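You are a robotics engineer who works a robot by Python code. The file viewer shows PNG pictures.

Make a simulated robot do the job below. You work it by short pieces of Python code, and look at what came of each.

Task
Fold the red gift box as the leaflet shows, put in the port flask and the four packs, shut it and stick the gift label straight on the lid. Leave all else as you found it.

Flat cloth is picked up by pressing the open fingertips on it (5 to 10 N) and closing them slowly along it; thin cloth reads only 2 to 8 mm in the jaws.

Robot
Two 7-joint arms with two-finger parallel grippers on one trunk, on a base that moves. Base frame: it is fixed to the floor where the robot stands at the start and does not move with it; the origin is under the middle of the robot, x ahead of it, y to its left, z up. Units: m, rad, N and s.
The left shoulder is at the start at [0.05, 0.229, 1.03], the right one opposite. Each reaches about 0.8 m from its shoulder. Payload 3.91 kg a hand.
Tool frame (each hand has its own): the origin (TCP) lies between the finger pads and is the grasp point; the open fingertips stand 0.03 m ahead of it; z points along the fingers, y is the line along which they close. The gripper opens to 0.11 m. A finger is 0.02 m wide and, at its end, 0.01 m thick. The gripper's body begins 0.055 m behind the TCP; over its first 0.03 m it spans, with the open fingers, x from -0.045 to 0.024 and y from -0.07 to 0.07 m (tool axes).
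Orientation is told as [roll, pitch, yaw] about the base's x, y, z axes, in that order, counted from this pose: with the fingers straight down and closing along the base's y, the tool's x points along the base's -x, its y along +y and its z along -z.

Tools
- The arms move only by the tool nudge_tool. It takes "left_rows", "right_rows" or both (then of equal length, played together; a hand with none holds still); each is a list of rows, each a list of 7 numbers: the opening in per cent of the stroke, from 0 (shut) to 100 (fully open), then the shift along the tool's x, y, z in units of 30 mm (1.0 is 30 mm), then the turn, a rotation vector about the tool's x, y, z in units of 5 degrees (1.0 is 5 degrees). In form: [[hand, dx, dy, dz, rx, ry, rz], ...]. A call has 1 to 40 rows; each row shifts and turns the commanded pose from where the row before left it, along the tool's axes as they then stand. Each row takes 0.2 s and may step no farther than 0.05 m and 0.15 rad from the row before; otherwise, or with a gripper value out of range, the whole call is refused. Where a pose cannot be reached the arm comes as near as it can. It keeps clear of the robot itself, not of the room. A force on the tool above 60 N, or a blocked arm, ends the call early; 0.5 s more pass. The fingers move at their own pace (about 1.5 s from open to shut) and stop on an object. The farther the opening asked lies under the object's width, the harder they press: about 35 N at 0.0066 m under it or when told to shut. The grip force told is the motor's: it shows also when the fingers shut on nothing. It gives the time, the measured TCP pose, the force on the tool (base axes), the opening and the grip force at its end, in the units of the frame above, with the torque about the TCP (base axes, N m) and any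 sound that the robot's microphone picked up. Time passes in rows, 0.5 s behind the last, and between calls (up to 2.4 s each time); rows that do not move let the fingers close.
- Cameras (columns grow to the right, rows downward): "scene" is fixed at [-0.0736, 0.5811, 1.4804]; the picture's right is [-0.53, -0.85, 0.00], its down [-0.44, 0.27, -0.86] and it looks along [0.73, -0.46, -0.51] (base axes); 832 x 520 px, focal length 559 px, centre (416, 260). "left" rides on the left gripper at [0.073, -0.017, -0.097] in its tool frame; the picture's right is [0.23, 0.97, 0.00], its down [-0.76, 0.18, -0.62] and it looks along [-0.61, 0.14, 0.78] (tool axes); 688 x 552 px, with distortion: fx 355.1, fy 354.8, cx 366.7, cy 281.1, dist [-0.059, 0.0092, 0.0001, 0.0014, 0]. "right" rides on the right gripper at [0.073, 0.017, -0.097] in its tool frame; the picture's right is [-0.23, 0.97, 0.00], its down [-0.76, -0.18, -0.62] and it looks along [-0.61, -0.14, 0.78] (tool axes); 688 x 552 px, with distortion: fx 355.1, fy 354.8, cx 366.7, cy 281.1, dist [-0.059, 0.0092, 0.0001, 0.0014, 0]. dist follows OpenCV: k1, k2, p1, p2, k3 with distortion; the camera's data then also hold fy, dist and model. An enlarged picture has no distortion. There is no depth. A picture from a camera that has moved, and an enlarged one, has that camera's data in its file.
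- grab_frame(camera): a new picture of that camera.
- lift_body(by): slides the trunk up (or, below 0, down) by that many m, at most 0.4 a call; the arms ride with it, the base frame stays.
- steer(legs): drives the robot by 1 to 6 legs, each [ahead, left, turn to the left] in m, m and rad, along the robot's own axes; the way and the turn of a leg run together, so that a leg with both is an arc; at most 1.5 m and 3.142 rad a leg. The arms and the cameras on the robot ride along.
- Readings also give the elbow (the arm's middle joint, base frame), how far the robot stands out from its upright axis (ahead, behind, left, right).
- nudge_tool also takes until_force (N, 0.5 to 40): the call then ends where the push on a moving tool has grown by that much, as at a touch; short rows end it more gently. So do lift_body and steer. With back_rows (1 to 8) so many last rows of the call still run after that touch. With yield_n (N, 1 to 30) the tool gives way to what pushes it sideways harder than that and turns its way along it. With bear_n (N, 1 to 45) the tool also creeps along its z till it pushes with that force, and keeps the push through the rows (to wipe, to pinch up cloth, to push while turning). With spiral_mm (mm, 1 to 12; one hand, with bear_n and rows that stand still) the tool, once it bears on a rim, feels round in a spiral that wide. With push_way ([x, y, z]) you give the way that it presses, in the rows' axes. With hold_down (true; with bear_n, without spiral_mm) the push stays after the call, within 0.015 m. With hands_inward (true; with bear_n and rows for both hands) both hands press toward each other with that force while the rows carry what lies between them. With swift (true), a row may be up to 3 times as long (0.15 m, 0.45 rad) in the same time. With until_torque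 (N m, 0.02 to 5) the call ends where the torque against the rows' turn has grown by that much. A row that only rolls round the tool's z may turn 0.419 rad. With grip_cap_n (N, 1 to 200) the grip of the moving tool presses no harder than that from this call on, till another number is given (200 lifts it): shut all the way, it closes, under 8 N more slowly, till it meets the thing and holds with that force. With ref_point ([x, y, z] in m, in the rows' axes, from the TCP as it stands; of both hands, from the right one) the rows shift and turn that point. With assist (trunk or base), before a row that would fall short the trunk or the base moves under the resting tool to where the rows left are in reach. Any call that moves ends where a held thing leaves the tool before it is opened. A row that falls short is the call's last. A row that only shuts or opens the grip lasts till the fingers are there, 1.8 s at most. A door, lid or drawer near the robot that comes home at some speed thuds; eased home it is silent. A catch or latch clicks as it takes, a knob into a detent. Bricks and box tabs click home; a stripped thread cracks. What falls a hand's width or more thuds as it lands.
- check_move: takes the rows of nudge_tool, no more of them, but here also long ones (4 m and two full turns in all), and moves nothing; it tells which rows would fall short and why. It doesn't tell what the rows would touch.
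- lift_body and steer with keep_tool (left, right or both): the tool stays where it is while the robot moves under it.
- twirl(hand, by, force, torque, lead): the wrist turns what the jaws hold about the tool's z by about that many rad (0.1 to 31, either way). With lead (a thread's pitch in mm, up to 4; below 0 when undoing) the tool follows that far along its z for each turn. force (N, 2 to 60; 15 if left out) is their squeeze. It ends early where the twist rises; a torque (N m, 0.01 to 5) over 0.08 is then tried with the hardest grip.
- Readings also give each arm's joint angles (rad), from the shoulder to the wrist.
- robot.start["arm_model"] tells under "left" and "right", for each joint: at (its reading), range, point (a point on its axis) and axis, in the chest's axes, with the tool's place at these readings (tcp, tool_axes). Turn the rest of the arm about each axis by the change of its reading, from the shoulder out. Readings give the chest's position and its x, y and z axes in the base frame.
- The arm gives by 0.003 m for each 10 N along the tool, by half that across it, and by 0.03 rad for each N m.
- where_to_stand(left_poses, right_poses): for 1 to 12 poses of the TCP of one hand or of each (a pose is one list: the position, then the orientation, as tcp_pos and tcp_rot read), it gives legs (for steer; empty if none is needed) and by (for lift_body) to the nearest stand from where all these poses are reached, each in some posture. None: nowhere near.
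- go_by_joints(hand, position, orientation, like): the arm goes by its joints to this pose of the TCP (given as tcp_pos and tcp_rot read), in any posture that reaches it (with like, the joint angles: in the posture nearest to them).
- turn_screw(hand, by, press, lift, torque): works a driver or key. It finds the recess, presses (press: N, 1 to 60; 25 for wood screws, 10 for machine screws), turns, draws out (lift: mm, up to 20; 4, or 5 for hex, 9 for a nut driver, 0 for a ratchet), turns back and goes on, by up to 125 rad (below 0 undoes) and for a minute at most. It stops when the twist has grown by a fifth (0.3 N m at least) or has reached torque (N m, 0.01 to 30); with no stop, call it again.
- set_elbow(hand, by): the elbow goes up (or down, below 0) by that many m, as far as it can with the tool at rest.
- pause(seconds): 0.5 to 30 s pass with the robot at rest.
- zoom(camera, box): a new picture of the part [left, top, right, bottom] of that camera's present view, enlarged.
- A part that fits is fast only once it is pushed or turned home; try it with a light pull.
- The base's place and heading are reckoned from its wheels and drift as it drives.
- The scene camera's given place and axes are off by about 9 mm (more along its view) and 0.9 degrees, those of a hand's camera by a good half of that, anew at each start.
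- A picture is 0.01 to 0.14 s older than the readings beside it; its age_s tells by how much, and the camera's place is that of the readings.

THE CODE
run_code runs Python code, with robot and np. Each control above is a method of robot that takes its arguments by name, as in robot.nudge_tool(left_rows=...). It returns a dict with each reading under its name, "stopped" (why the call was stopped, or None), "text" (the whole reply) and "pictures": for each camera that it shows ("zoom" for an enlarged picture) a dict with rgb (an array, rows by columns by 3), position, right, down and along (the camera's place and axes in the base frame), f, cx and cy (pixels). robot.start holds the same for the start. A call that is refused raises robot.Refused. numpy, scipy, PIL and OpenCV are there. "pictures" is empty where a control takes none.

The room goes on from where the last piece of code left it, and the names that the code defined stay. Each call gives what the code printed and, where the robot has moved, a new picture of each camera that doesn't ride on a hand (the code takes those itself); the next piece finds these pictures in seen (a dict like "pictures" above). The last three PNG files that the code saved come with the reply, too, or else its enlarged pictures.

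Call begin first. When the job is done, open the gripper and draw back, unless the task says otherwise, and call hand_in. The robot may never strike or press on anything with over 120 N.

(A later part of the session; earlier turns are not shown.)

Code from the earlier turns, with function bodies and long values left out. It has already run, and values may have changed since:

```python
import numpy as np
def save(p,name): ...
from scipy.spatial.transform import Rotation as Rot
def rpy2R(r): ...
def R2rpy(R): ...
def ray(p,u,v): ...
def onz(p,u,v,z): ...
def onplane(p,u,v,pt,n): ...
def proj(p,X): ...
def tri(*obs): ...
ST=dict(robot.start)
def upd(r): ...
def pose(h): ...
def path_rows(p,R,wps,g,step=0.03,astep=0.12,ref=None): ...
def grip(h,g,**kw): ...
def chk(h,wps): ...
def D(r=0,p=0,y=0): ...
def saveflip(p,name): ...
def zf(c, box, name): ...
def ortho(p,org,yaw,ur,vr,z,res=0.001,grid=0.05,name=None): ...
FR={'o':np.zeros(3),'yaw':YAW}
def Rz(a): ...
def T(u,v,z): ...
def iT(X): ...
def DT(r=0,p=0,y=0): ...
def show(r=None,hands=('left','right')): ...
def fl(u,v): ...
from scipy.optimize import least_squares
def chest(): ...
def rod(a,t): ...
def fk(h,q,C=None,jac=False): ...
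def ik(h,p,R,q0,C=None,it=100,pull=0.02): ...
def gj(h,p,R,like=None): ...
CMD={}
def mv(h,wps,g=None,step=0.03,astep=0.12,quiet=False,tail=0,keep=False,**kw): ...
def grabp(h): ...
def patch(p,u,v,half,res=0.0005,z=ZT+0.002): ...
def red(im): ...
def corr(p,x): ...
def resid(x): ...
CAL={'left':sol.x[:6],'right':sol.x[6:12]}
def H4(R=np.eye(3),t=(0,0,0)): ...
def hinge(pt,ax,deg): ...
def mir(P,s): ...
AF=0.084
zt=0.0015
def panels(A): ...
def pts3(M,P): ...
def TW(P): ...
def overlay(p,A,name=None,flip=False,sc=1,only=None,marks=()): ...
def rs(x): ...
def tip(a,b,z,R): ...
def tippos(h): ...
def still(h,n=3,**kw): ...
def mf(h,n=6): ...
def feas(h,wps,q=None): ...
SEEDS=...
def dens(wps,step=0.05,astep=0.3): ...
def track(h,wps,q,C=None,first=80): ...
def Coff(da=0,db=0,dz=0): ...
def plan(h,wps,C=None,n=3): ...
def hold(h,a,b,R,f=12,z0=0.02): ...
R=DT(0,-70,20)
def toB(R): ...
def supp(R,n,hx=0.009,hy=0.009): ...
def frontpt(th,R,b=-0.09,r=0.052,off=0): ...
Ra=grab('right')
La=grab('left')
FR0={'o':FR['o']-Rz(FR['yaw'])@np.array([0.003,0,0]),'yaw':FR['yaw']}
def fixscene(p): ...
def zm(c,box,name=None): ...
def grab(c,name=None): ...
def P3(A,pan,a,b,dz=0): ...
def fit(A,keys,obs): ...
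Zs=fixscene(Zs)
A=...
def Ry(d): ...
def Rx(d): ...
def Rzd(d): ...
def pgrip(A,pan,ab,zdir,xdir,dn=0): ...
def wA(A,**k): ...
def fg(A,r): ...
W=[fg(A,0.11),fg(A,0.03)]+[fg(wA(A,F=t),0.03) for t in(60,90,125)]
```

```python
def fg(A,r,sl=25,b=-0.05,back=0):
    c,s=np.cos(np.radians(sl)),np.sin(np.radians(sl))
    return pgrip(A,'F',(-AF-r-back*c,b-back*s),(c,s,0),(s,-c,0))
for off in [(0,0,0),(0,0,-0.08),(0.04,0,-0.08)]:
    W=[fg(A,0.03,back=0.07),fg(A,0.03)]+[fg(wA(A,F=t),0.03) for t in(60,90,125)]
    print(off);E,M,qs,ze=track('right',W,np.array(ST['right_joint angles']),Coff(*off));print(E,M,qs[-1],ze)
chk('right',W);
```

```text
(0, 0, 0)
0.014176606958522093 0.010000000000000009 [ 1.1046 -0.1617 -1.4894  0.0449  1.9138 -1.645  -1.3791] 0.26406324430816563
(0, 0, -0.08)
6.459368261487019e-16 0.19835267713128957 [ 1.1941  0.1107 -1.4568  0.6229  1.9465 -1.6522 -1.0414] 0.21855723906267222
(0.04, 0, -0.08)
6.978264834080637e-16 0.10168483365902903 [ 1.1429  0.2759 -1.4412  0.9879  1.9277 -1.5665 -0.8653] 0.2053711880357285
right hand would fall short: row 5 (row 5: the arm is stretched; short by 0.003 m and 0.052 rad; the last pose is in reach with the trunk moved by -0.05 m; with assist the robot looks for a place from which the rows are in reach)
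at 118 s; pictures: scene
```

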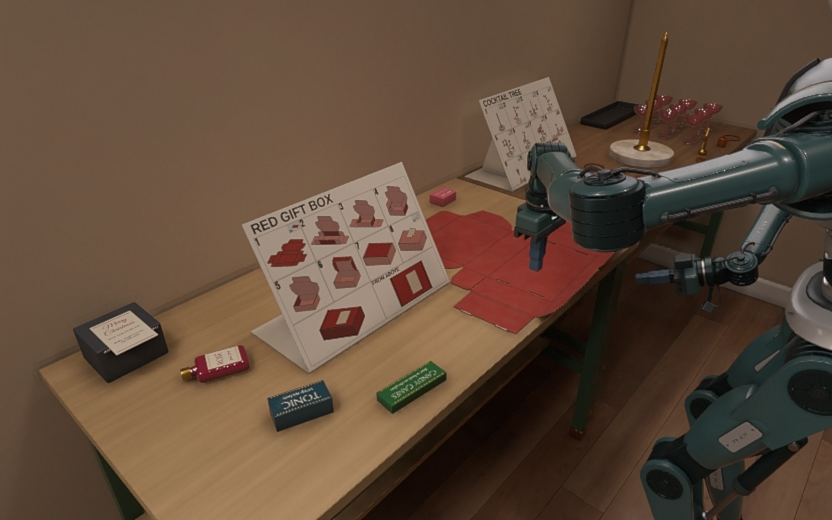

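```python
pre=fg(A,0.03,back=0.075)
mv('right',[tip(-0.2,-0.12,0.08,DT(0,-60,20)),pre],g=35)
r=upd(robot.lift_body(by=-0.08,keep_tool='both')); show()
W=[fg(A,0.03)]+[fg(wA(A,F=t),0.03) for t in(60,90,125)];chk('right',W)
Ra=grab('right');overlay(Ra,A,'r.png',flip=True);
```

```text
t 121.1 stopped: None
  right p [-0.1674 -0.1044  0.0813] rpy [-52.1 -15.6 112.9] F [-0.4  0.7  0.7] T [0.02 0.   0.  ] gap 0.0381 gf 0.0
t 123.0 stopped: None
  left p [-0.1039  0.2483  0.1838] rpy [ 0.   0.3 -0.1] F [ 0.1  0.7 -0.1] T [ 0.03 -0.01 -0.01] gap 0.0 gf 24.8
  right p [-0.1676 -0.1039  0.0813] rpy [-52.1 -15.7 112.8] F [ 0.9 -0.4  0.3] T [0.04 0.03 0.01] gap 0.0381 gf 0.0
every row is in reach
at 123 s; pictures: scene, r.png
```

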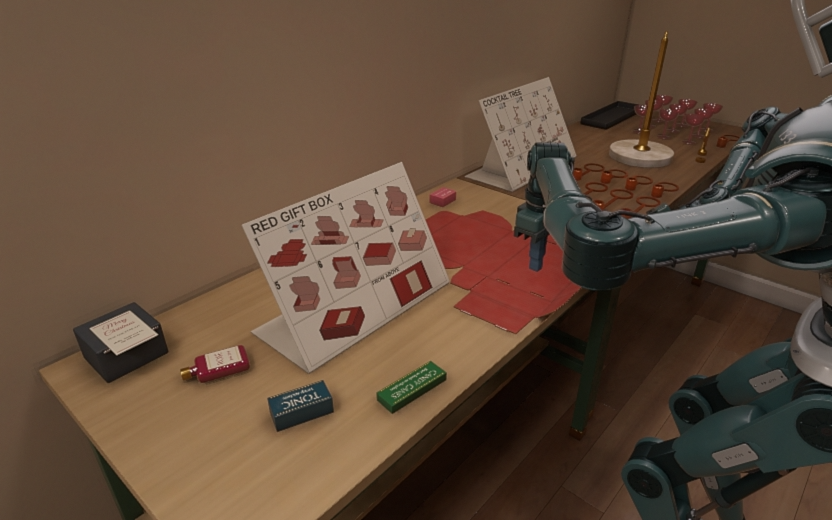

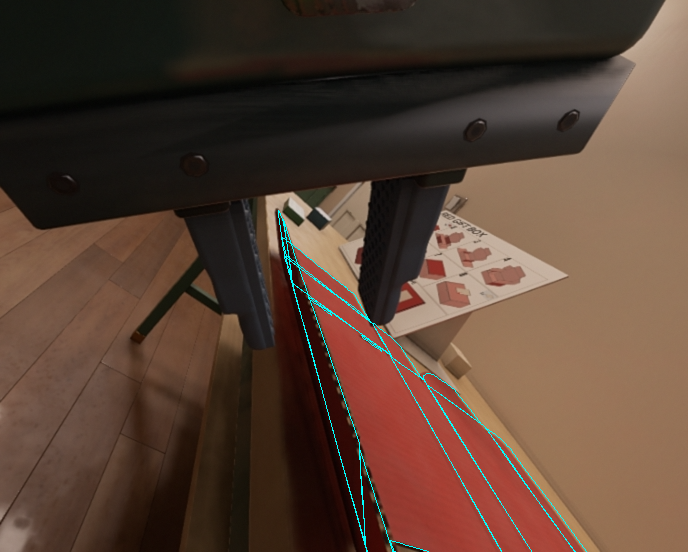

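```python
RG=0.036
mv('right',[fg(A,RG,back=0.05)],g=18,quiet=True)
mv('right',[fg(A,RG)],step=0.012,keep=True)
grip('right',0)
def mft(h,n=5):
    r=upd(robot.pause(seconds=0.2*n)); Q=Rz(FR['yaw']).T
    return np.round(Q@np.array(r[h+'_mean force']),1),np.round(Q@np.array(r[h+'_torque']),2)
A2=wA(A,a=0.0,b=-0.004,yaw=0)
mv('right',[fg(wA(A2,F=45),RG)],step=0.004,astep=0.04,keep=True,quiet=True);print(45,mft('right'))
A=A2
for ths in([55,65,75],[82,90],[100,110,120]):
    mv('right',[fg(wA(A,F=t),RG) for t in ths],step=0.01,astep=0.07,keep=True,quiet=True);print(ths[-1],mft('right'))
show()
Ra=grab('right');overlay(Ra,wA(A,F=120),'r.png',flip=True);
```

```text
t 125.6 stopped: None
  right p [-0.1209 -0.0716  0.0421] rpy [-52.  -16.3 113.2] F [-0.3 -0.8  0.4] T [0.05 0.02 0.01] gap 0.0197 gf 0.1
t 126.4 stopped: None
  right p [-0.121  -0.0716  0.0419] rpy [-52.  -16.2 113.2] F [-0.4  0.2  0.4] T [-0.01  0.    0.02] gap 0.0024 gf 35.2
45 (array([-0.4,  0.3, -0.3]), array([ 0.04, -0.04,  0.04]))
75 (array([-0.2,  0.5,  0.8]), array([ 0.11, -0.21,  0.13]))
90 (array([-0. ,  0.4,  0.9]), array([ 0.13, -0.2 ,  0.  ]))
120 (array([-0.1, -0.2,  0.9]), array([ 0.11, -0.15, -0.05]))
t 137.1 stopped: None
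  left p [-0.1048  0.2486  0.182 ] rpy [ 0.   0.3 -0.1] F [-0.4  0.5  0.5] T [ 0.02 -0.01  0.03] gap 0.0 gf 25.5
  right p [-0.0519 -0.0672  0.0568] rpy [ 32.3 -21.7  76.9] F [-0.  -0.7  0.5] T [ 0.11 -0.15 -0.05] gap 0.0024 gf 35.4
at 137 s; pictures: scene, r.png
```

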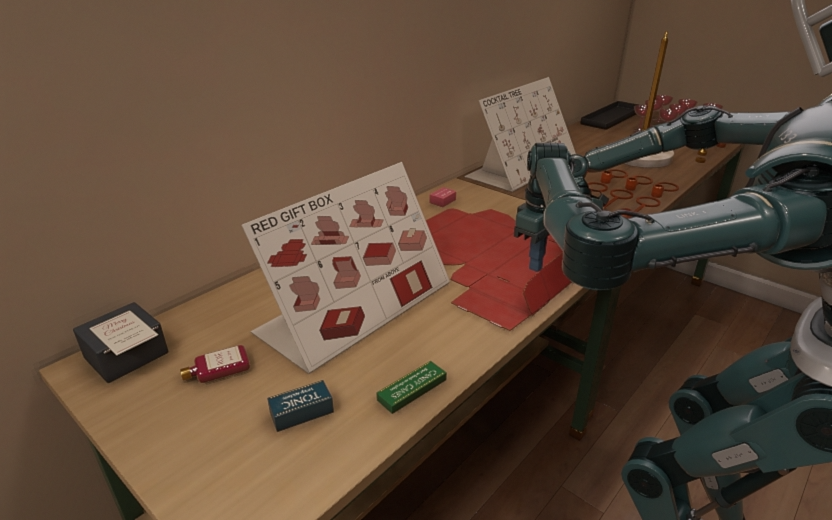

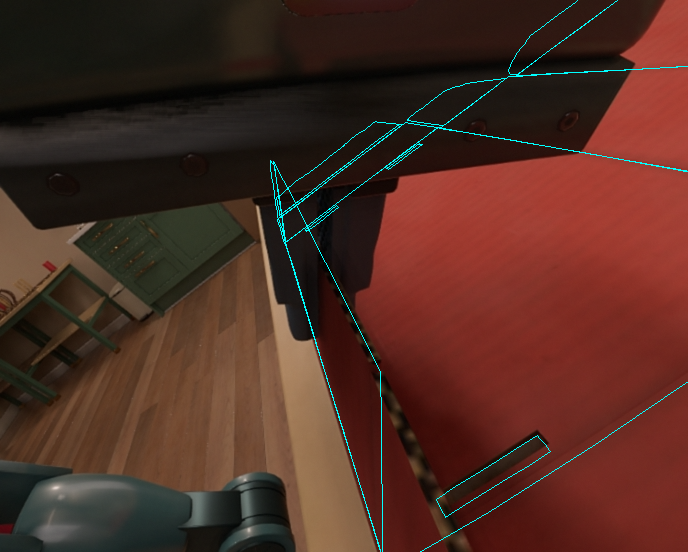

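```python
def tq(h,n=4):
    L=[mft(h,3) for i in range(n)]; return np.round(np.mean([x[0] for x in L],0),1),np.round(np.mean([x[1] for x in L],0),3)
print(120,tq('right'))
for t in (108,98,90):
    mv('right',[fg(wA(A,F=t),RG)],step=0.01,astep=0.07,keep=True,quiet=True);print(t,tq('right'))
grip('right',25)
mv('right',[fg(wA(A,F=90),RG,back=0.07)],quiet=True)
Ra=grab('right');overlay(Ra,wA(A,F=90),'r.png',flip=True);
mv('left',[tip(-0.2,0.35,0.25,DT())],quiet=True)
Zs=zm('scene',[450,200,660,350]);overlay(Zs,wA(A,F=90),'z.png');
```

```text
120 (array([-0.1, -0.2,  0.5]), array([ 0.092, -0.188,  0.002]))
108 (array([-0.4, -0.2,  0.4]), array([ 0.115, -0.105,  0.02 ]))
98 (array([-0.1, -0. , -0.2]), array([ 0.088, -0.052, -0.005]))
90 (array([ 0. ,  0. , -0.6]), array([ 0.012, -0.022, -0.02 ]))
t 150.6 stopped: None
  right p [-0.0848 -0.0685  0.0657] rpy [  0.3 -25.2  89.7] F [ 0.6 -0.1 -0.5] T [-0.    0.02  0.01] gap 0.0275 gf 0.1
at 153 s; pictures: scene, r.png, z.png
```

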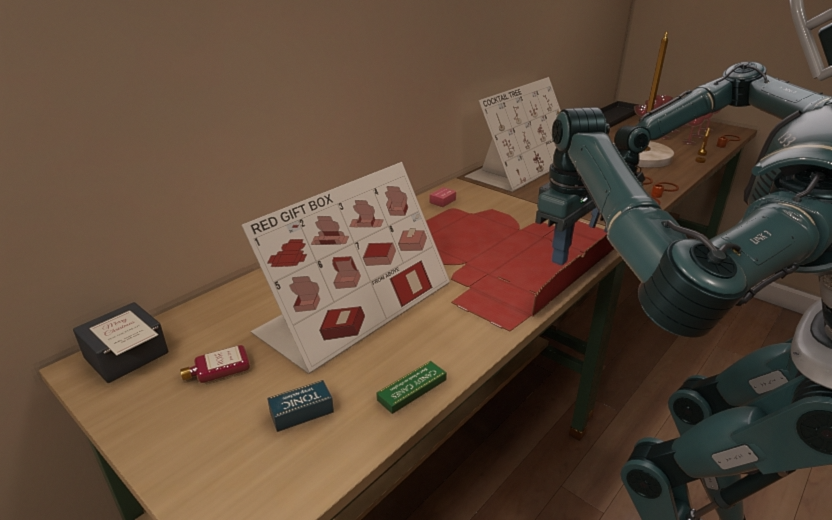

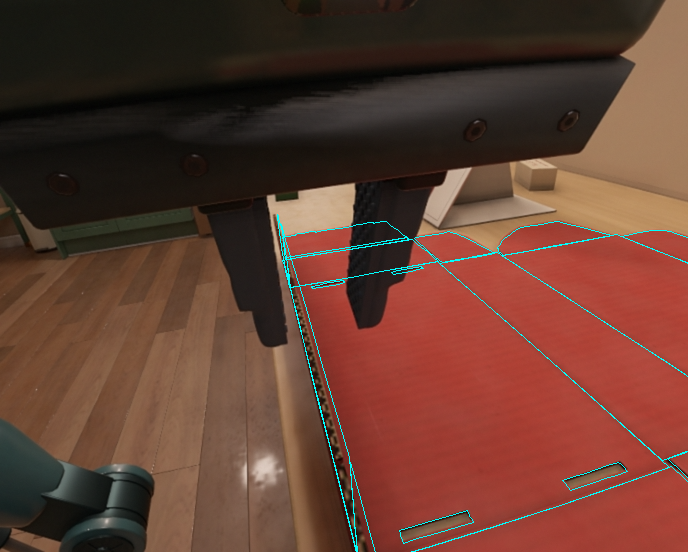

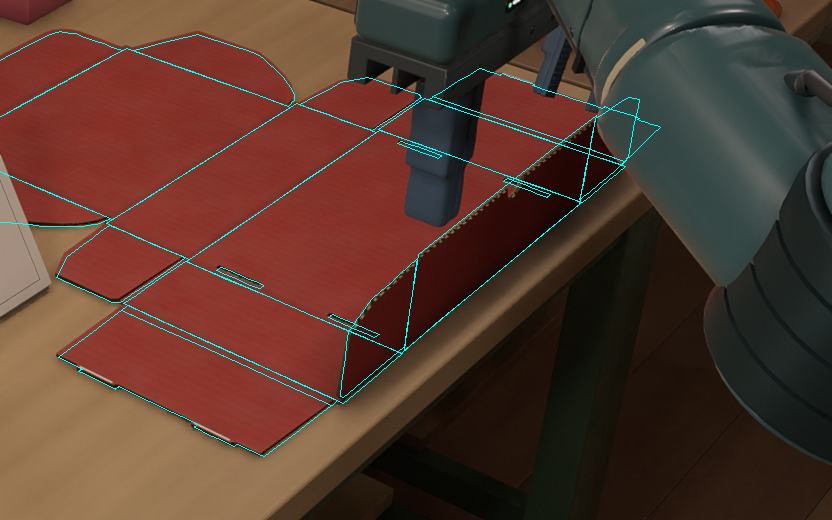

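```python
A['F']=90
mv('right',[tip(-0.10,-0.25,0.20,DT(0,0,30)),tip(-0.10,-0.28,0.22,DT(0,0,-40))],g=100)
mv('left',[tip(-0.18,0.18,0.20,DT(0,0,0))],g=100)
r=upd(robot.steer(legs=[[0.14,0,0]])); show(); print(iT(ST['chest position']),ST['right_joint angles'],ST['left_joint angles'])
mv('right',[tip(0.0,-0.16,0.18,DT(0,0,-20))],tail=1,quiet=True)
mv('left',[tip(-0.03,0.16,0.18,DT(0,0,0))],tail=1,quiet=True)
Ra=grab('right');overlay(Ra,A,'r.png',flip=True);La=grab('left');overlay(La,A,'l.png',flip=True);
```

```text
t 158.0 stopped: None
  right p [-0.1005 -0.2798  0.2467] rpy [ -0.   -0.1 -39.9] F [-0.1 -0.4 -0.1] T [ 0.02 -0.04 -0.02] gap 0.11 gf 0.2
t 159.7 stopped: None
  left p [-0.1801  0.18    0.2277] rpy [ 0.2 -0.2  0.1] F [-0.5  0.5 -0.2] T [ 0.   -0.02  0.02] gap 0.1095 gf 0.0
t 161.2 stopped: None
  left p [-0.0462  0.1795  0.2274] rpy [ 0.1 -0.2  0.2] F [-0.2  0.6  0. ] T [ 0.04  0.01 -0.01] gap 0.1095 gf 0.1
  right p [ 0.0347 -0.2808  0.2459] rpy [ -0.1  -0.1 -39.7] F [ 1.   0.3 -0.7] T [-0.01  0.04  0.02] gap 0.11 gf 0.0
[-0.3995 -0.0167  0.3817] [2.152, 0.93, -2.129, 1.885, 1.869, -1.401, 1.52] [1.527, 0.979, -1.386, 2.234, -1.501, 1.705, -1.873]
at 164 s; pictures: scene, r.png, l.png
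```

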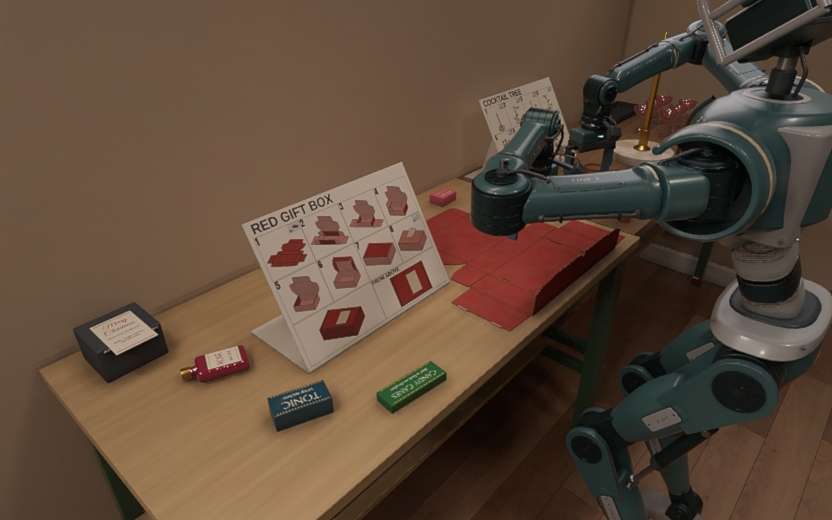

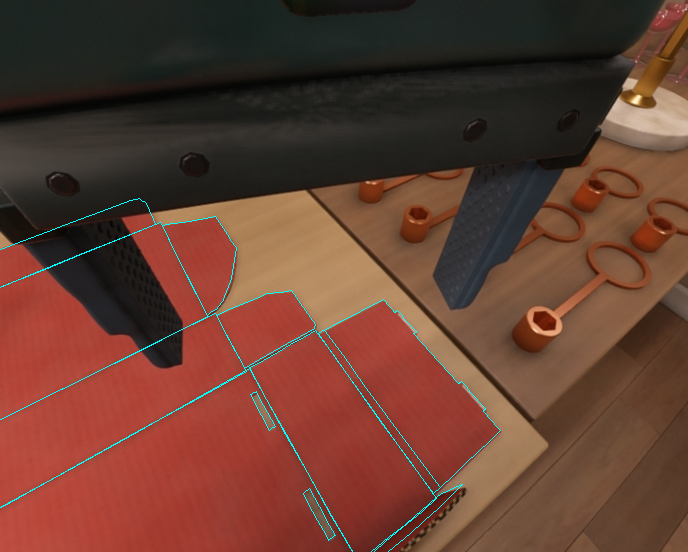

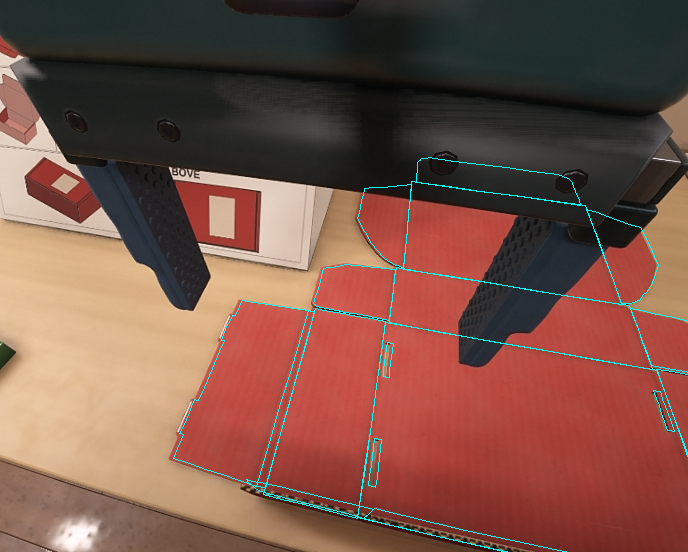

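```python
A['F']=88
p,R=T(-0.12,0.32,0.33),DT(0,0,-30)
mv('left',[(p,DT(0,0,0))],g=25)
q,e,m,pts=ik('left',p,R,SEEDS[1]);print(q,e,m)
gj('left',p,R,q)
def fgl(A,r=0.036,sl=10,b=0.025,back=0):
    c,s=np.cos(np.radians(sl)),np.sin(np.radians(sl))
    return pgrip(A,'F',(-AF-r-back*c,b+back*s),(c,-s,0),(s,c,0))
W=[fgl(A,back=0.08),fgl(A),fgl(wA(A,z=0.12))]
feas('left',W);chk('left',W);
mv('left',[fgl(A,back=0.07)],tail=1)
La=grab('left');overlay(La,A,'l.png',flip=True);
```

```text
t 165.7 stopped: None
  left p [-0.1209  0.3189  0.3298] rpy [-0.3 -0.2 -0.3] F [-0.6  0.1  0.8] T [ 0.04 -0.01  0.02] gap 0.0271 gf 0.0
[ 1.7545  1.5124 -1.1943  2.2992  1.9739 -1.9705  0.3574] 4.1333649059451745e-16 0.03665951112934085
t 171.3 stopped: None
  left p [-0.1202  0.3195  0.3314] rpy [  0.1  -0.1 -30. ] F [0.5 0.1 0.1] T [ 0.05 -0.   -0.03] gap 0.0271 gf 0.0
  q [1.599, 1.501, -1.03, 2.297, 1.972, -1.984, 0.368]
  err 0.0000 marg 0.23 [ 1.46  0.62 -1.65  2.28  1.36 -1.35  0.11] elbow [-0.08  0.37  0.35] wrist [-0.1   0.07  0.33]
  err 0.0000 marg 0.35 [ 1.24  0.56 -1.7   2.17  1.11 -1.31  0.08] elbow [-0.09  0.36  0.29] wrist [-0.09  0.06  0.25]
  err 0.0000 marg 0.25 [ 1.62  0.57 -1.64  2.26  1.52 -1.34  0.14] elbow [-0.07  0.36  0.39] wrist [-0.09  0.06  0.37]
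every row is in reach
t 174.2 stopped: None
  left p [-0.0887  0.0385  0.1339] rpy [  2.  -10.2 -90.3] F [ 0.2 -1.   1.4] T [0.   0.   0.03] gap 0.0271 gf 0.1
at 174 s; pictures: scene, l.png
```

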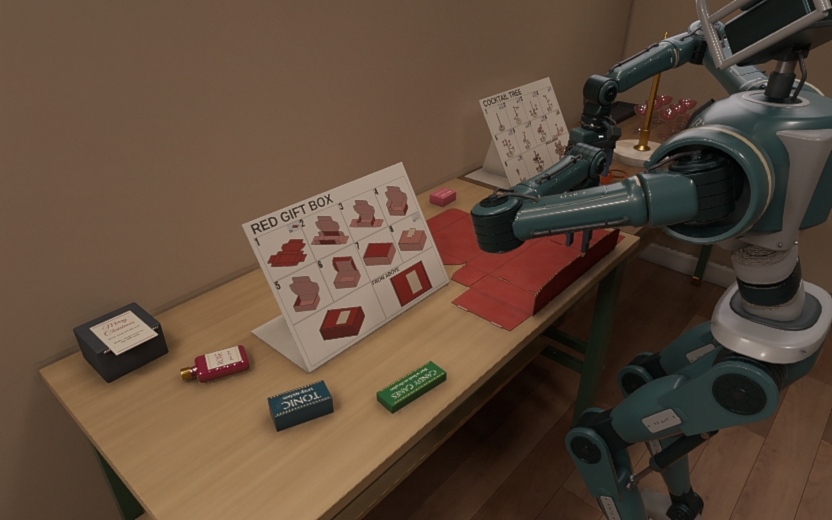

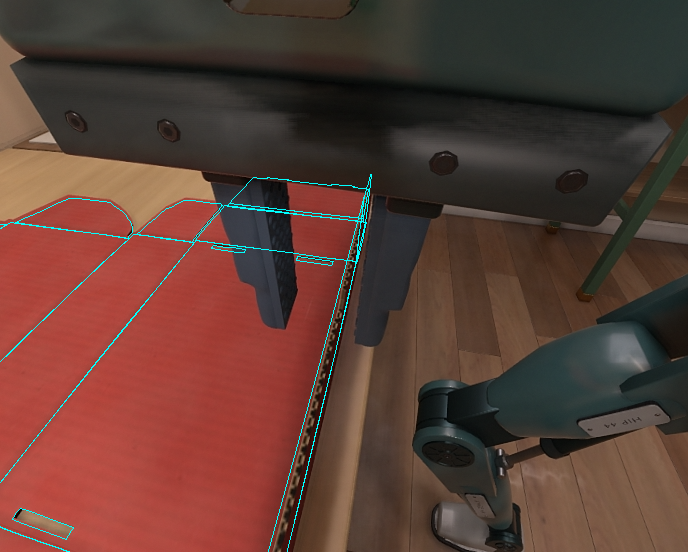

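```python
def RB(Rb): return Rz(FR['yaw'])@Rb
def Rside(sl,yaw=0): return RB(Rzd(yaw)@Rx(sl)@D(0,0,-90))
W=[tip(0.10,-0.24,0.12,Rside(30)),tip(0.185,-0.22,0.03,Rside(62)),tip(0.185,-0.115,0.02,Rside(62)),tip(0.16,-0.115,0.08,Rside(70)),tip(0.084,-0.115,0.11,Rside(80)),tip(0.06,-0.115,0.11,Rside(80))]
feas('right',W);chk('right',W);
```

```text
err 0.0000 marg 0.79 [ 1.37  0.97 -1.49  1.53  1.93 -1.22  2.02] elbow [-0.16 -0.49  0.34] wrist [ 0.1  -0.35  0.31]
  err 0.0008 marg 0.10 [ 1.1   0.31 -0.76  0.13  1.9  -1.6   1.13] elbow [-0.08 -0.33  0.25] wrist [ 0.18 -0.41  0.13]
  err 0.0000 marg 0.55 [ 0.91  0.28 -0.68  0.58  1.81 -1.39  1.42] elbow [-0.1  -0.32  0.2 ] wrist [ 0.18 -0.31  0.12]
  err 0.0000 marg 0.61 [ 0.78  0.41 -0.6   0.94  1.9  -1.39  1.59] elbow [-0.14 -0.36  0.18] wrist [ 0.16 -0.32  0.16]
  err 0.0000 marg 0.67 [ 0.48  0.52 -0.43  1.37  2.01 -1.34  1.69] elbow [-0.21 -0.39  0.14] wrist [ 0.08 -0.33  0.15]
  err 0.0000 marg 0.69 [ 0.39  0.55 -0.4   1.48  2.   -1.32  1.71] elbow [-0.23 -0.4   0.14] wrist [ 0.06 -0.33  0.15]
every row is in reach
at 174 s; pictures: scene
```

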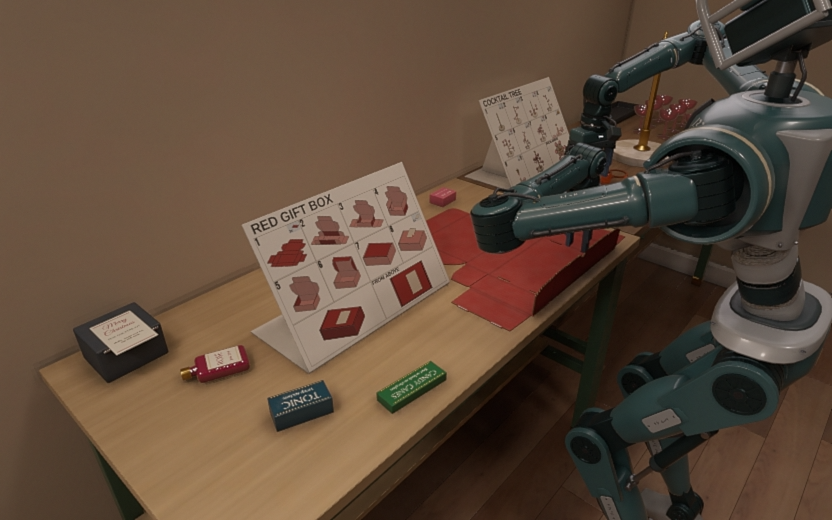

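```python
mv('right',[tip(0.10,-0.22,0.12,Rside(30)),tip(0.182,-0.19,0.06,Rside(55)),tip(0.182,-0.19,0.028,Rside(60))],g=0)
mv('left',[fgl(A)],step=0.015,quiet=True)
grip('left',0)
print(tq('left',2))
mv('left',[fgl(wA(A,z=0.08))],step=0.01,keep=True)
print(tq('left',3))
Ra=grab('right','r.png');La=grab('left','l.png');
```

```text
t 178.1 stopped: None
  right p [ 0.1798 -0.2155  0.0435] rpy [ -0.6  60.  -90.4] F [ 0.9 -0.6  0.3] T [-0.02  0.01 -0.01] gap 0.0 gf 27.6
t 180.2 stopped: None
  left p [-0.0874  0.0244  0.0662] rpy [  1.5  -9.9 -90.4] F [ 0.1 -1.2 -0.5] T [-0.03 -0.03 -0.03] gap 0.0026 gf 34.4
(array([-0.2, -0.2, -0. ]), array([-0.01 , -0.03 , -0.005]))
t 183.4 stopped: None
  left p [-0.0878  0.0259  0.1489] rpy [  1.5  -9.7 -90.3] F [ 0.2  0.2 -0.7] T [0.04 0.01 0.01] gap 0.0025 gf 35.5
(array([-0.5, -0. , -0.6]), array([0.007, 0.017, 0.02 ]))
at 185 s; pictures: scene, r.png, l.png
```

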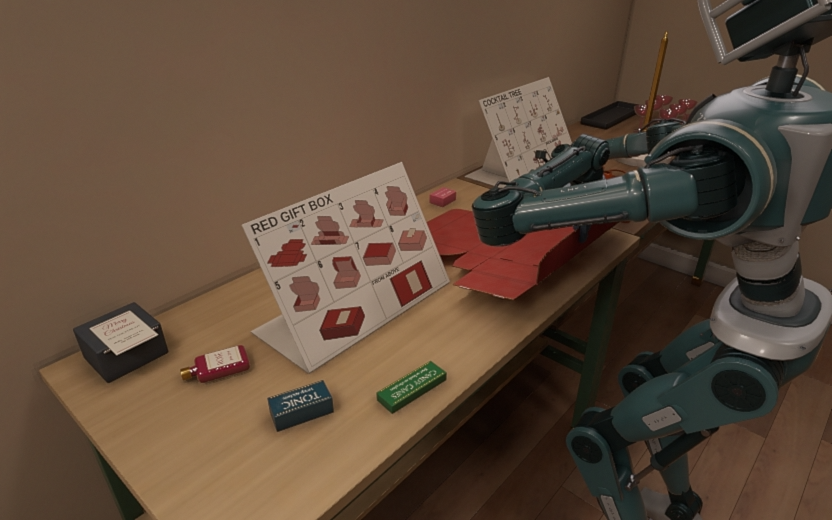

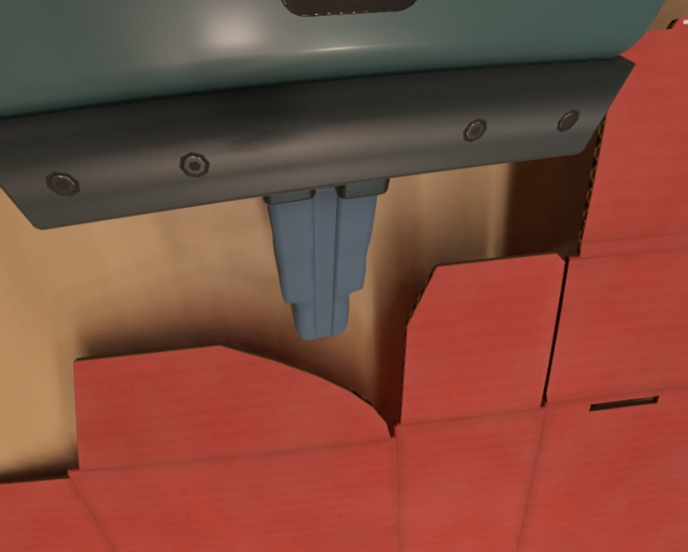

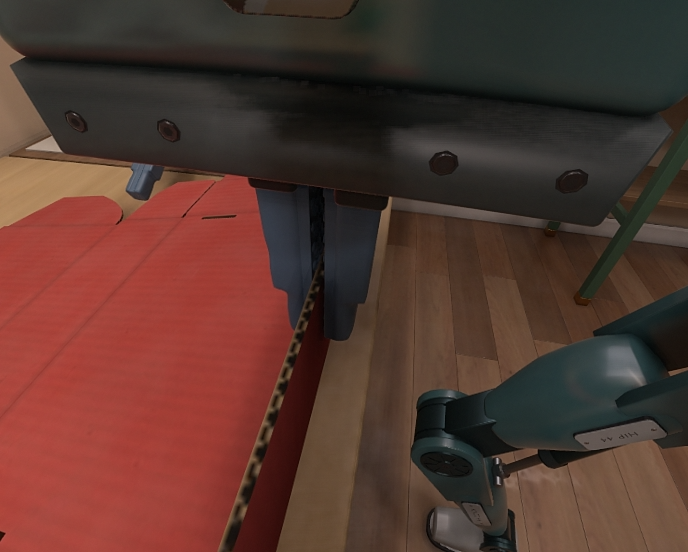

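```python
ob=[(Ra,1,'Dr',(.291,-.18),(76,359)),(Ra,1,'Dr',(.228,-.18),(220,346)),(Ra,1,'L',(.32,-.117),(69,474)),(Ra,1,'EBr',(.139,-.204),(434,266)),(Ra,1,'EBr',(.091,-.204),(557,254)),(Ra,1,'floor',(.0445,-.1218),(624,403)),(Ra,1,'L',(.157,-.119),(394,436)),(La,1,'floor',(.0445,-.1218),(219,217)),(La,1,'L',(.157,-.119),(118,224))]
A1=fit(wA(A,z=0.06,pitch=10),['a','b','z','pitch','B','L','yaw'],ob)
for a in(0.16,0.19,0.22,0.3): print(P3(A1,'L',a,-0.117))
overlay(Ra,A1,'r.png',flip=True);
```

```text
{'a': -0.0034, 'b': -0.0043, 'z': 0.0636, 'pitch': 10.6454, 'B': -0.0277, 'L': 1.9624, 'yaw': -0.0247} res [ 1. -3. -0. -0.  0.  3. -1. -1.  0. -0.  0.  0. -1.  2.  1.  0. -0.  1.]
[ 0.1541 -0.1214  0.0356]
[ 0.1837 -0.1214  0.031 ]
[ 0.2134 -0.1214  0.0265]
[ 0.2925 -0.1214  0.0144]
at 185 s; pictures: r.png
```

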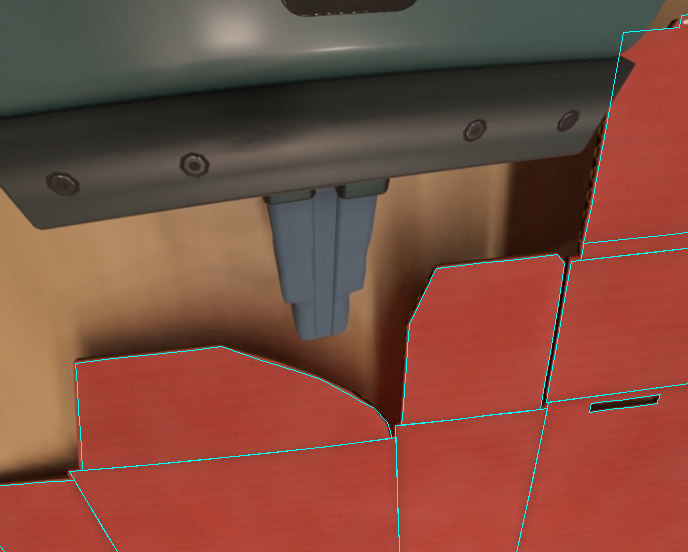

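```python
mv('left',[fgl(wA(A,z=0.13))],step=0.01,keep=True,quiet=True)
mv('right',[tip(0.182,-0.19,0.02,Rside(62)),tip(0.18,-0.125,0.02,Rside(62))],step=0.01)
Ra=grab('right','r.png')
mv('right',[tip(0.182,-0.122,0.04,Rside(65))],step=0.01,keep=True)
mv('left',[fgl(wA(A,z=0.002))],step=0.01,keep=True)
Rb=grab('right','r2.png');La=grab('left','l.png');
```

```text
t 188.7 stopped: None
  right p [ 0.1784 -0.155   0.0347] rpy [  0.3  62.1 -89.6] F [ 1.  -1.7 -0.9] T [ 0.07 -0.    0.16] gap 0.0 gf 27.5
t 189.5 stopped: None
  right p [ 0.1801 -0.1517  0.0514] rpy [  0.5  65.3 -89.4] F [-0.2 -1.8 -0.4] T [ 0.06 -0.02  0.08] gap 0.0 gf 27.3
t 192.4 stopped: None
  left p [-0.0855  0.0278  0.0679] rpy [  1.9 -10.1 -90. ] F [ 0.9  0.1 -0.5] T [-0.2  -0.14  0.35] gap 0.0025 gf 35.7
at 192 s; pictures: scene, r.png, r2.png, l.png
```

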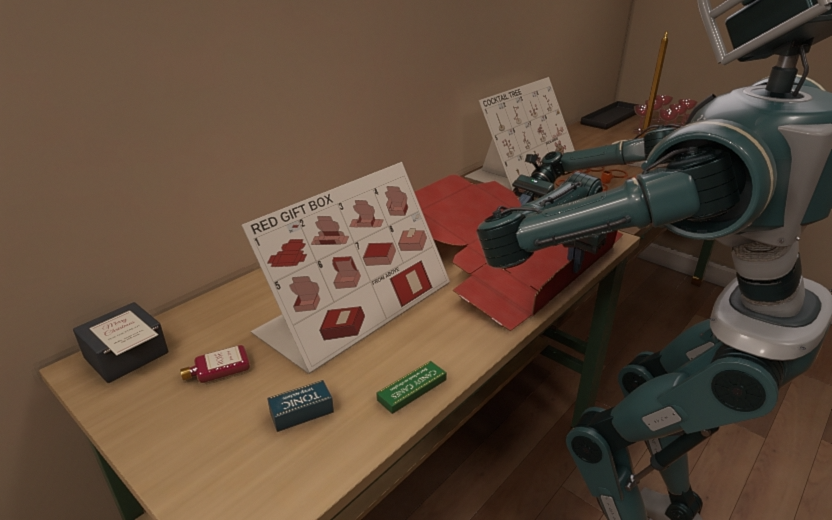

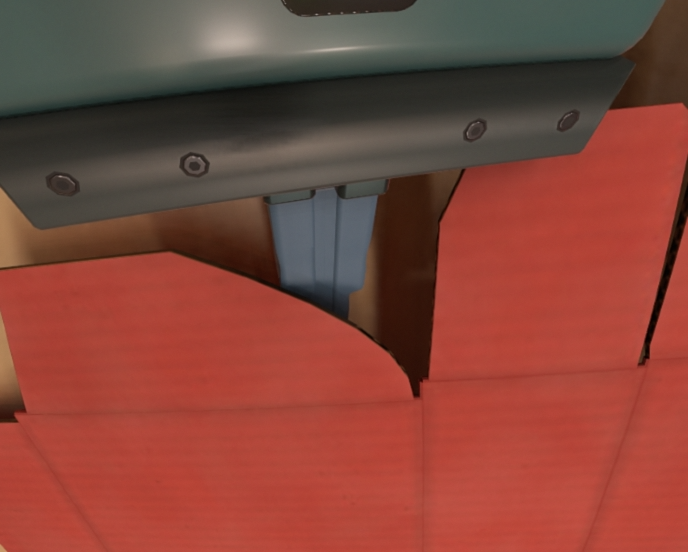

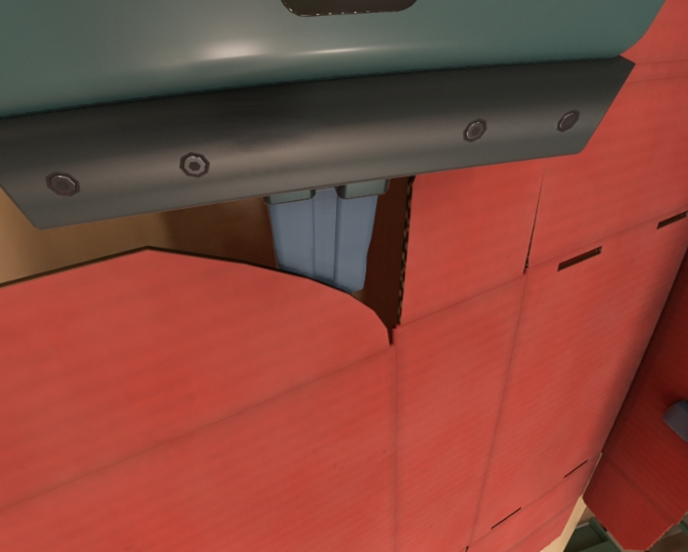

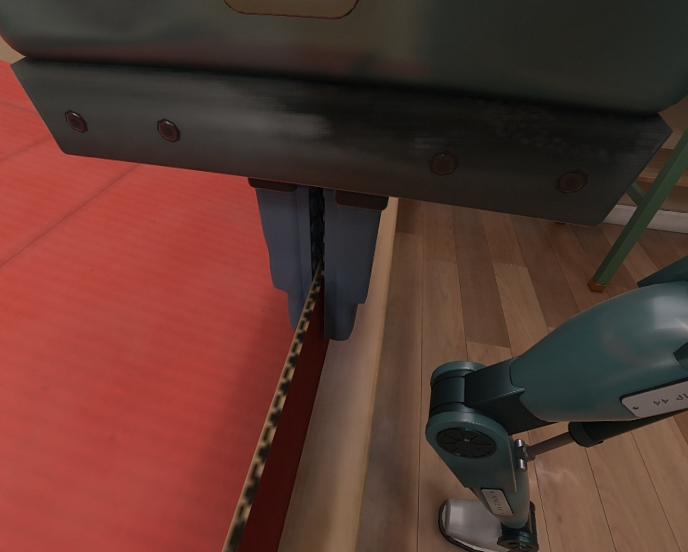

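```python
mv('right',[tip(0.182,-0.129,0.04,Rside(65))],step=0.003,keep=True)
print(tq('right',2),tq('left',2))
grip('left',25)
mv('left',[fgl(A,back=0.075)],step=0.015,quiet=True)
mv('left',[tip(-0.05,0.05,0.16,DT(0,0,0))],g=100,tail=1)
Rb=grab('right','r2.png');La=grab('left','l.png');
```

```text
t 193.5 stopped: None
  right p [ 0.1787 -0.1573  0.0516] rpy [  0.5  65.3 -89.5] F [-0.2 -0.2 -1.7] T [ 0.02  0.03 -0.01] gap 0.0 gf 27.4
(array([-0.2, -0.2, -1. ]), array([ 0.005,  0.045, -0.015])) (array([-0.2,  0.8,  0. ]), array([-0.17 , -0.07 ,  0.055]))
t 196.6 stopped: None
  left p [-0.0855  0.0277  0.0682] rpy [  1.9 -10.  -90.5] F [ 0.9 -0.2 -0.1] T [-0.   -0.01 -0.03] gap 0.0276 gf 0.1
t 201.4 stopped: None
  left p [-0.0509  0.0477  0.1911] rpy [ 0.6 -0.1  0.3] F [ 0.2  0.7 -0.2] T [ 0.02 -0.01  0.01] gap 0.1097 gf 0.0
at 201 s; pictures: scene, r2.png, l.png
```

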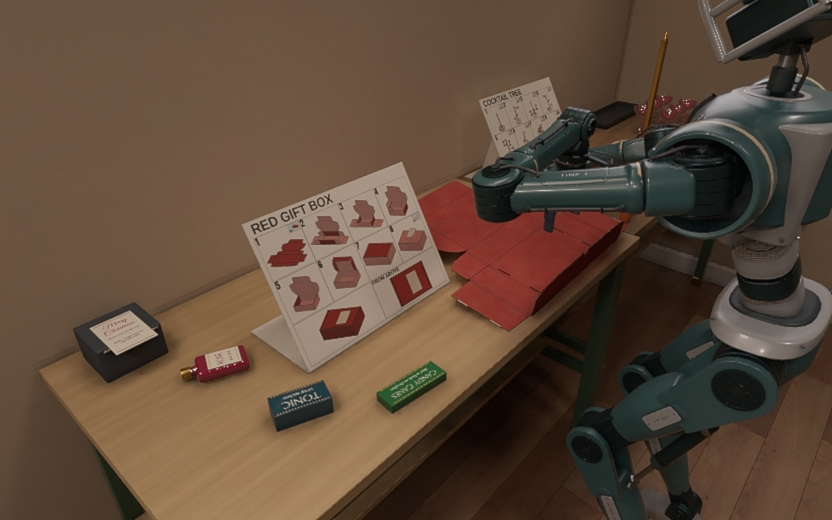

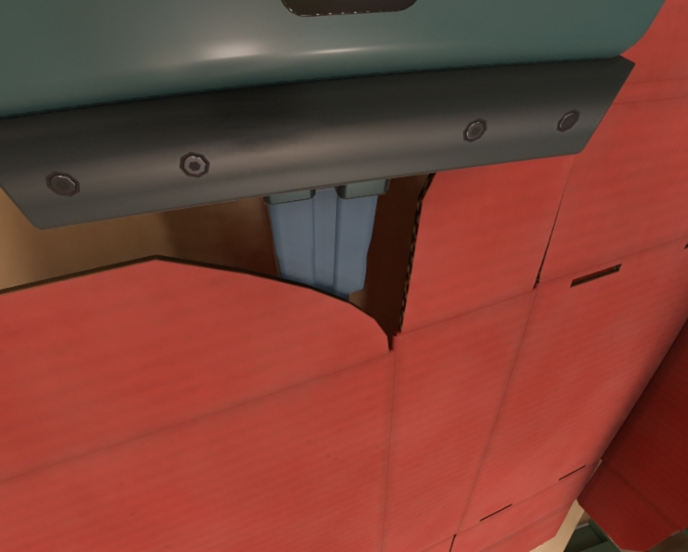

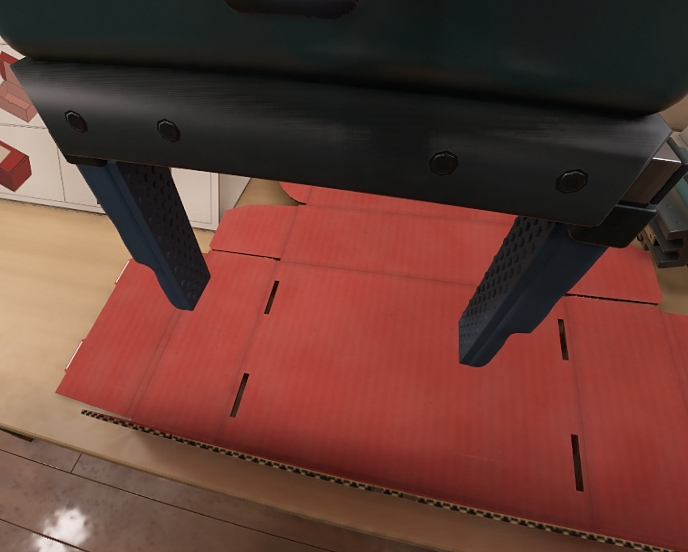

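```python
RH=DT(0,-10,0)
mv('left',[tip(-0.01,0.0,0.06,RH)],quiet=True)
r=mv('left',[tip(-0.01,0.0,0.005,RH)],step=0.005,keep=True)
show()
r=still('left',5,bear_n=25,hold_down=True);CMD['left']=None;show()
Rb=grab('right','r2.png');La=grab('left');overlay(La,wA(A,B=35),'l.png',flip=True);
```

```text
t 205.2 stopped: None
  left p [-0.0133  0.0008  0.0418] rpy [ -0.  -10.4  -0.2] F [ 3.   1.3 13.8] T [ 0.27 -0.01  0.01] gap 0.1096 gf 0.1
t 205.2 stopped: None
  left p [-0.0133  0.0008  0.0418] rpy [ -0.  -10.4  -0.2] F [ 3.   1.3 13.8] T [ 0.27 -0.01  0.01] gap 0.1096 gf 0.1
  right p [ 0.1788 -0.1572  0.0519] rpy [  0.6  65.2 -89.3] F [-2.5 -1.  -5. ] T [-0.07 -0.05  0.03] gap 0.0 gf 27.6
t 206.7 stopped: None
  left p [-0.0112  0.0003  0.0338] rpy [ -0.1 -10.4   0.4] F [ 1.4  3.  19.6] T [0.31 0.12 0.22] gap 0.1096 gf 0.1
  right p [ 0.179  -0.1571  0.0524] rpy [  1.   65.  -88.9] F [-1.1  0.1 -5.6] T [-0.14 -0.08  0.03] gap 0.0 gf 27.3
at 207 s; pictures: scene, r2.png, l.png
```

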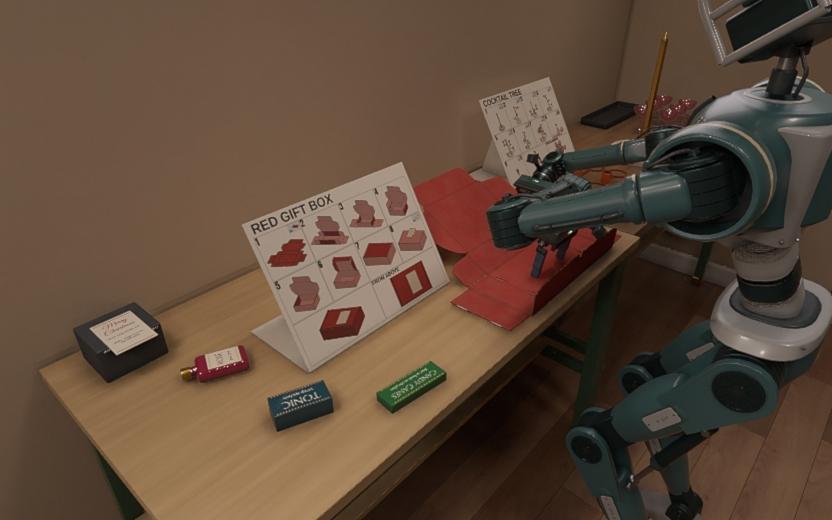

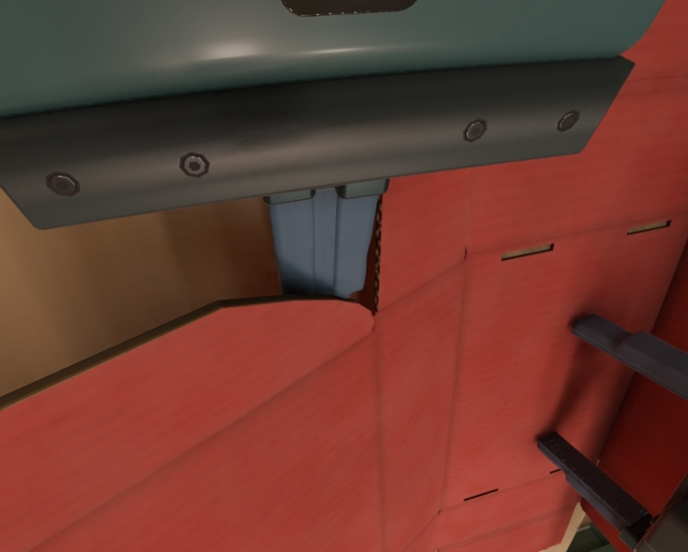

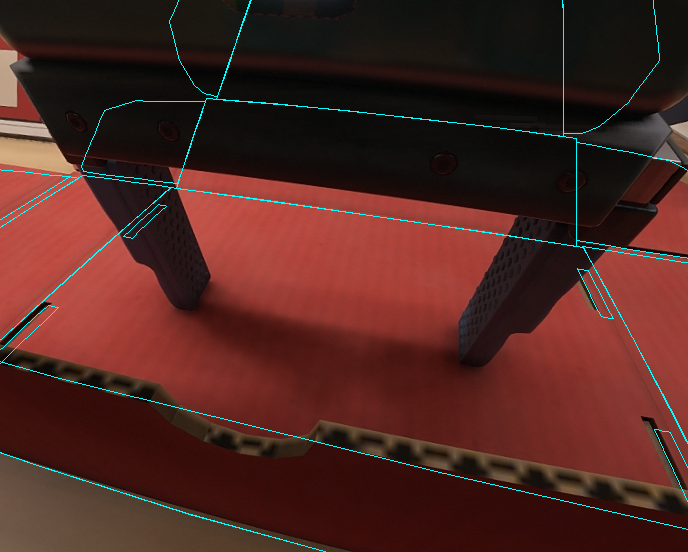

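```python
ob=[(Rb,1,'Dr',(.228,-.18),(222,301)),(Rb,1,'floor',(.0445,-.1218),(527,251)),(Rb,1,'floor',(-.0445,-.1218),(648,227)),(Rb,1,'L',(.157,-.119),(375,313)),(Rb,1,'floor',(.0445,.1218),(481,494)),(Rb,1,'floor',(.085,-.126),(467,250)),(Rb,1,'L',(.22,-.117),(195,432))]
A1=fit(wA(A,B=30),['a','b','yaw','B','L','Dr'],ob)
overlay(Rb,A1,'r.png',flip=True);print(tippos('right'),tq('right',2))
zm('scene',[400,130,620,300],'z.png');
```

```text
{'a': 0.0145, 'b': -0.006, 'yaw': -0.3387, 'B': 30.4943, 'L': 2.0393, 'Dr': 26.0935} res [  7.  -5.  10.   6.   6.   4.  13.  -6.  14.  -1.  15.   1. -40.  21.]
[ 0.179  -0.1299  0.0397] (array([-0.9, -0.9, -5.5]), array([-0.07 , -0.04 ,  0.015]))
at 208 s; pictures: scene, r.png, z.png
```

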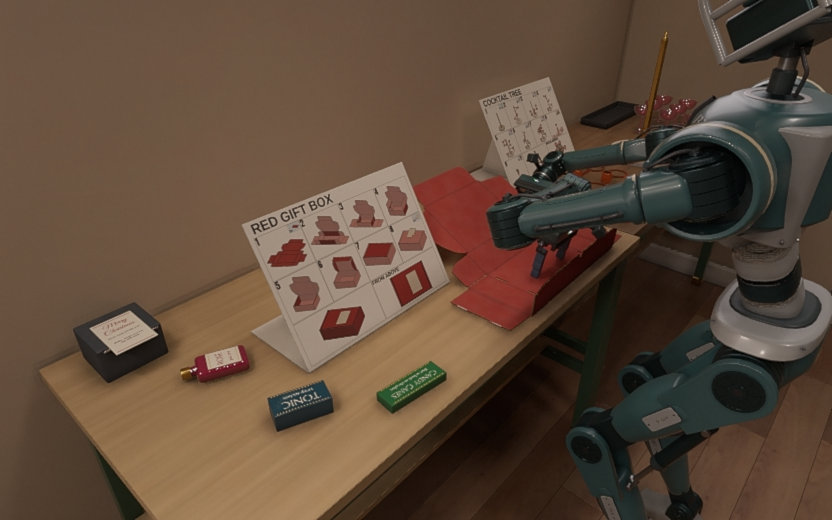

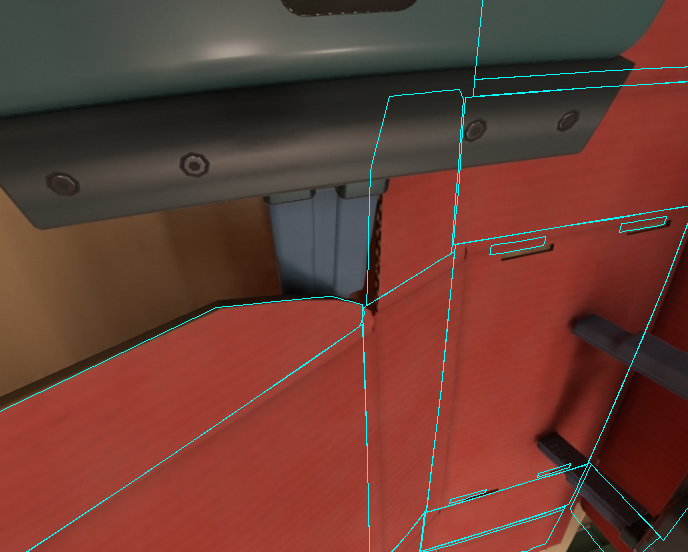

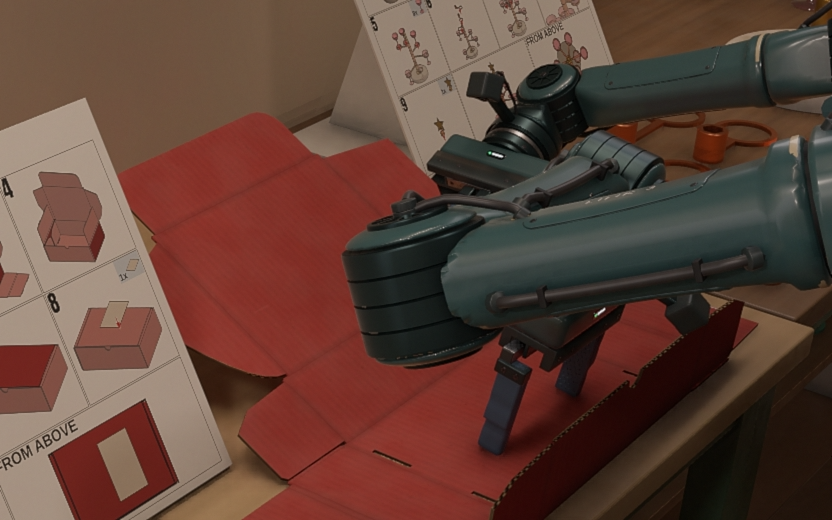

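```python
A1=fit(wA(A,B=30),['a','b','yaw','B','L','Dr'],ob[:-1])
A.update(a=A1['a'],b=A1['b'],yaw=A1['yaw'])
ha=A['a']+AF
def bp(ph,sl,b,r=0.096): 
    return tip(ha+r*np.cos(np.radians(ph)),b,zt+r*np.sin(np.radians(ph)),Rside(sl))
for st in ([(30,68,-0.129),(38,72,-0.128)],[(46,75,-0.127),(55,78,-0.126)],[(63,80,-0.125),(72,80,-0.125)]):
    r=mv('right',[bp(*x) for x in st],step=0.006,astep=0.04,keep=True,quiet=True)
    print(st[-1],tq('right',1),tq('left',1),tippos('left'))
    if r['bad']: break
Rb=grab('right','r2.png');zm('scene',[400,110,620,300],'z.png');
```

```text
{'a': 0.0051, 'b': -0.0028, 'yaw': -0.2324, 'B': 26.1539, 'L': -0.9004, 'Dr': 28.0424} res [-0. -0. -3.  4. -4.  1.  2. -4.  5. -0. -0. -2.]
(38, 72, -0.128) (array([ 1.2, -3.6, -4.6]), array([-0.09, -0.07, -0.02])) (array([-2.3,  5.6, 25. ]), array([0.29, 0.2 , 0.24])) [-0.0058  0.0004  0.0042]
(55, 78, -0.126) (array([ 0.8, -1.2, -5.3]), array([-0.15, -0.07, -0.07])) (array([-2.4,  5.7, 24.9]), array([0.28, 0.2 , 0.24])) [-0.0058  0.0004  0.0042]
(72, 80, -0.125) (array([ 1.4, -3.5, -9. ]), array([-0.11, -0.12, -0.05])) (array([-2.6,  5.9, 25.6]), array([0.31, 0.21, 0.23])) [-0.0054  0.0004  0.0043]
at 216 s; pictures: scene, r2.png, z.png
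```

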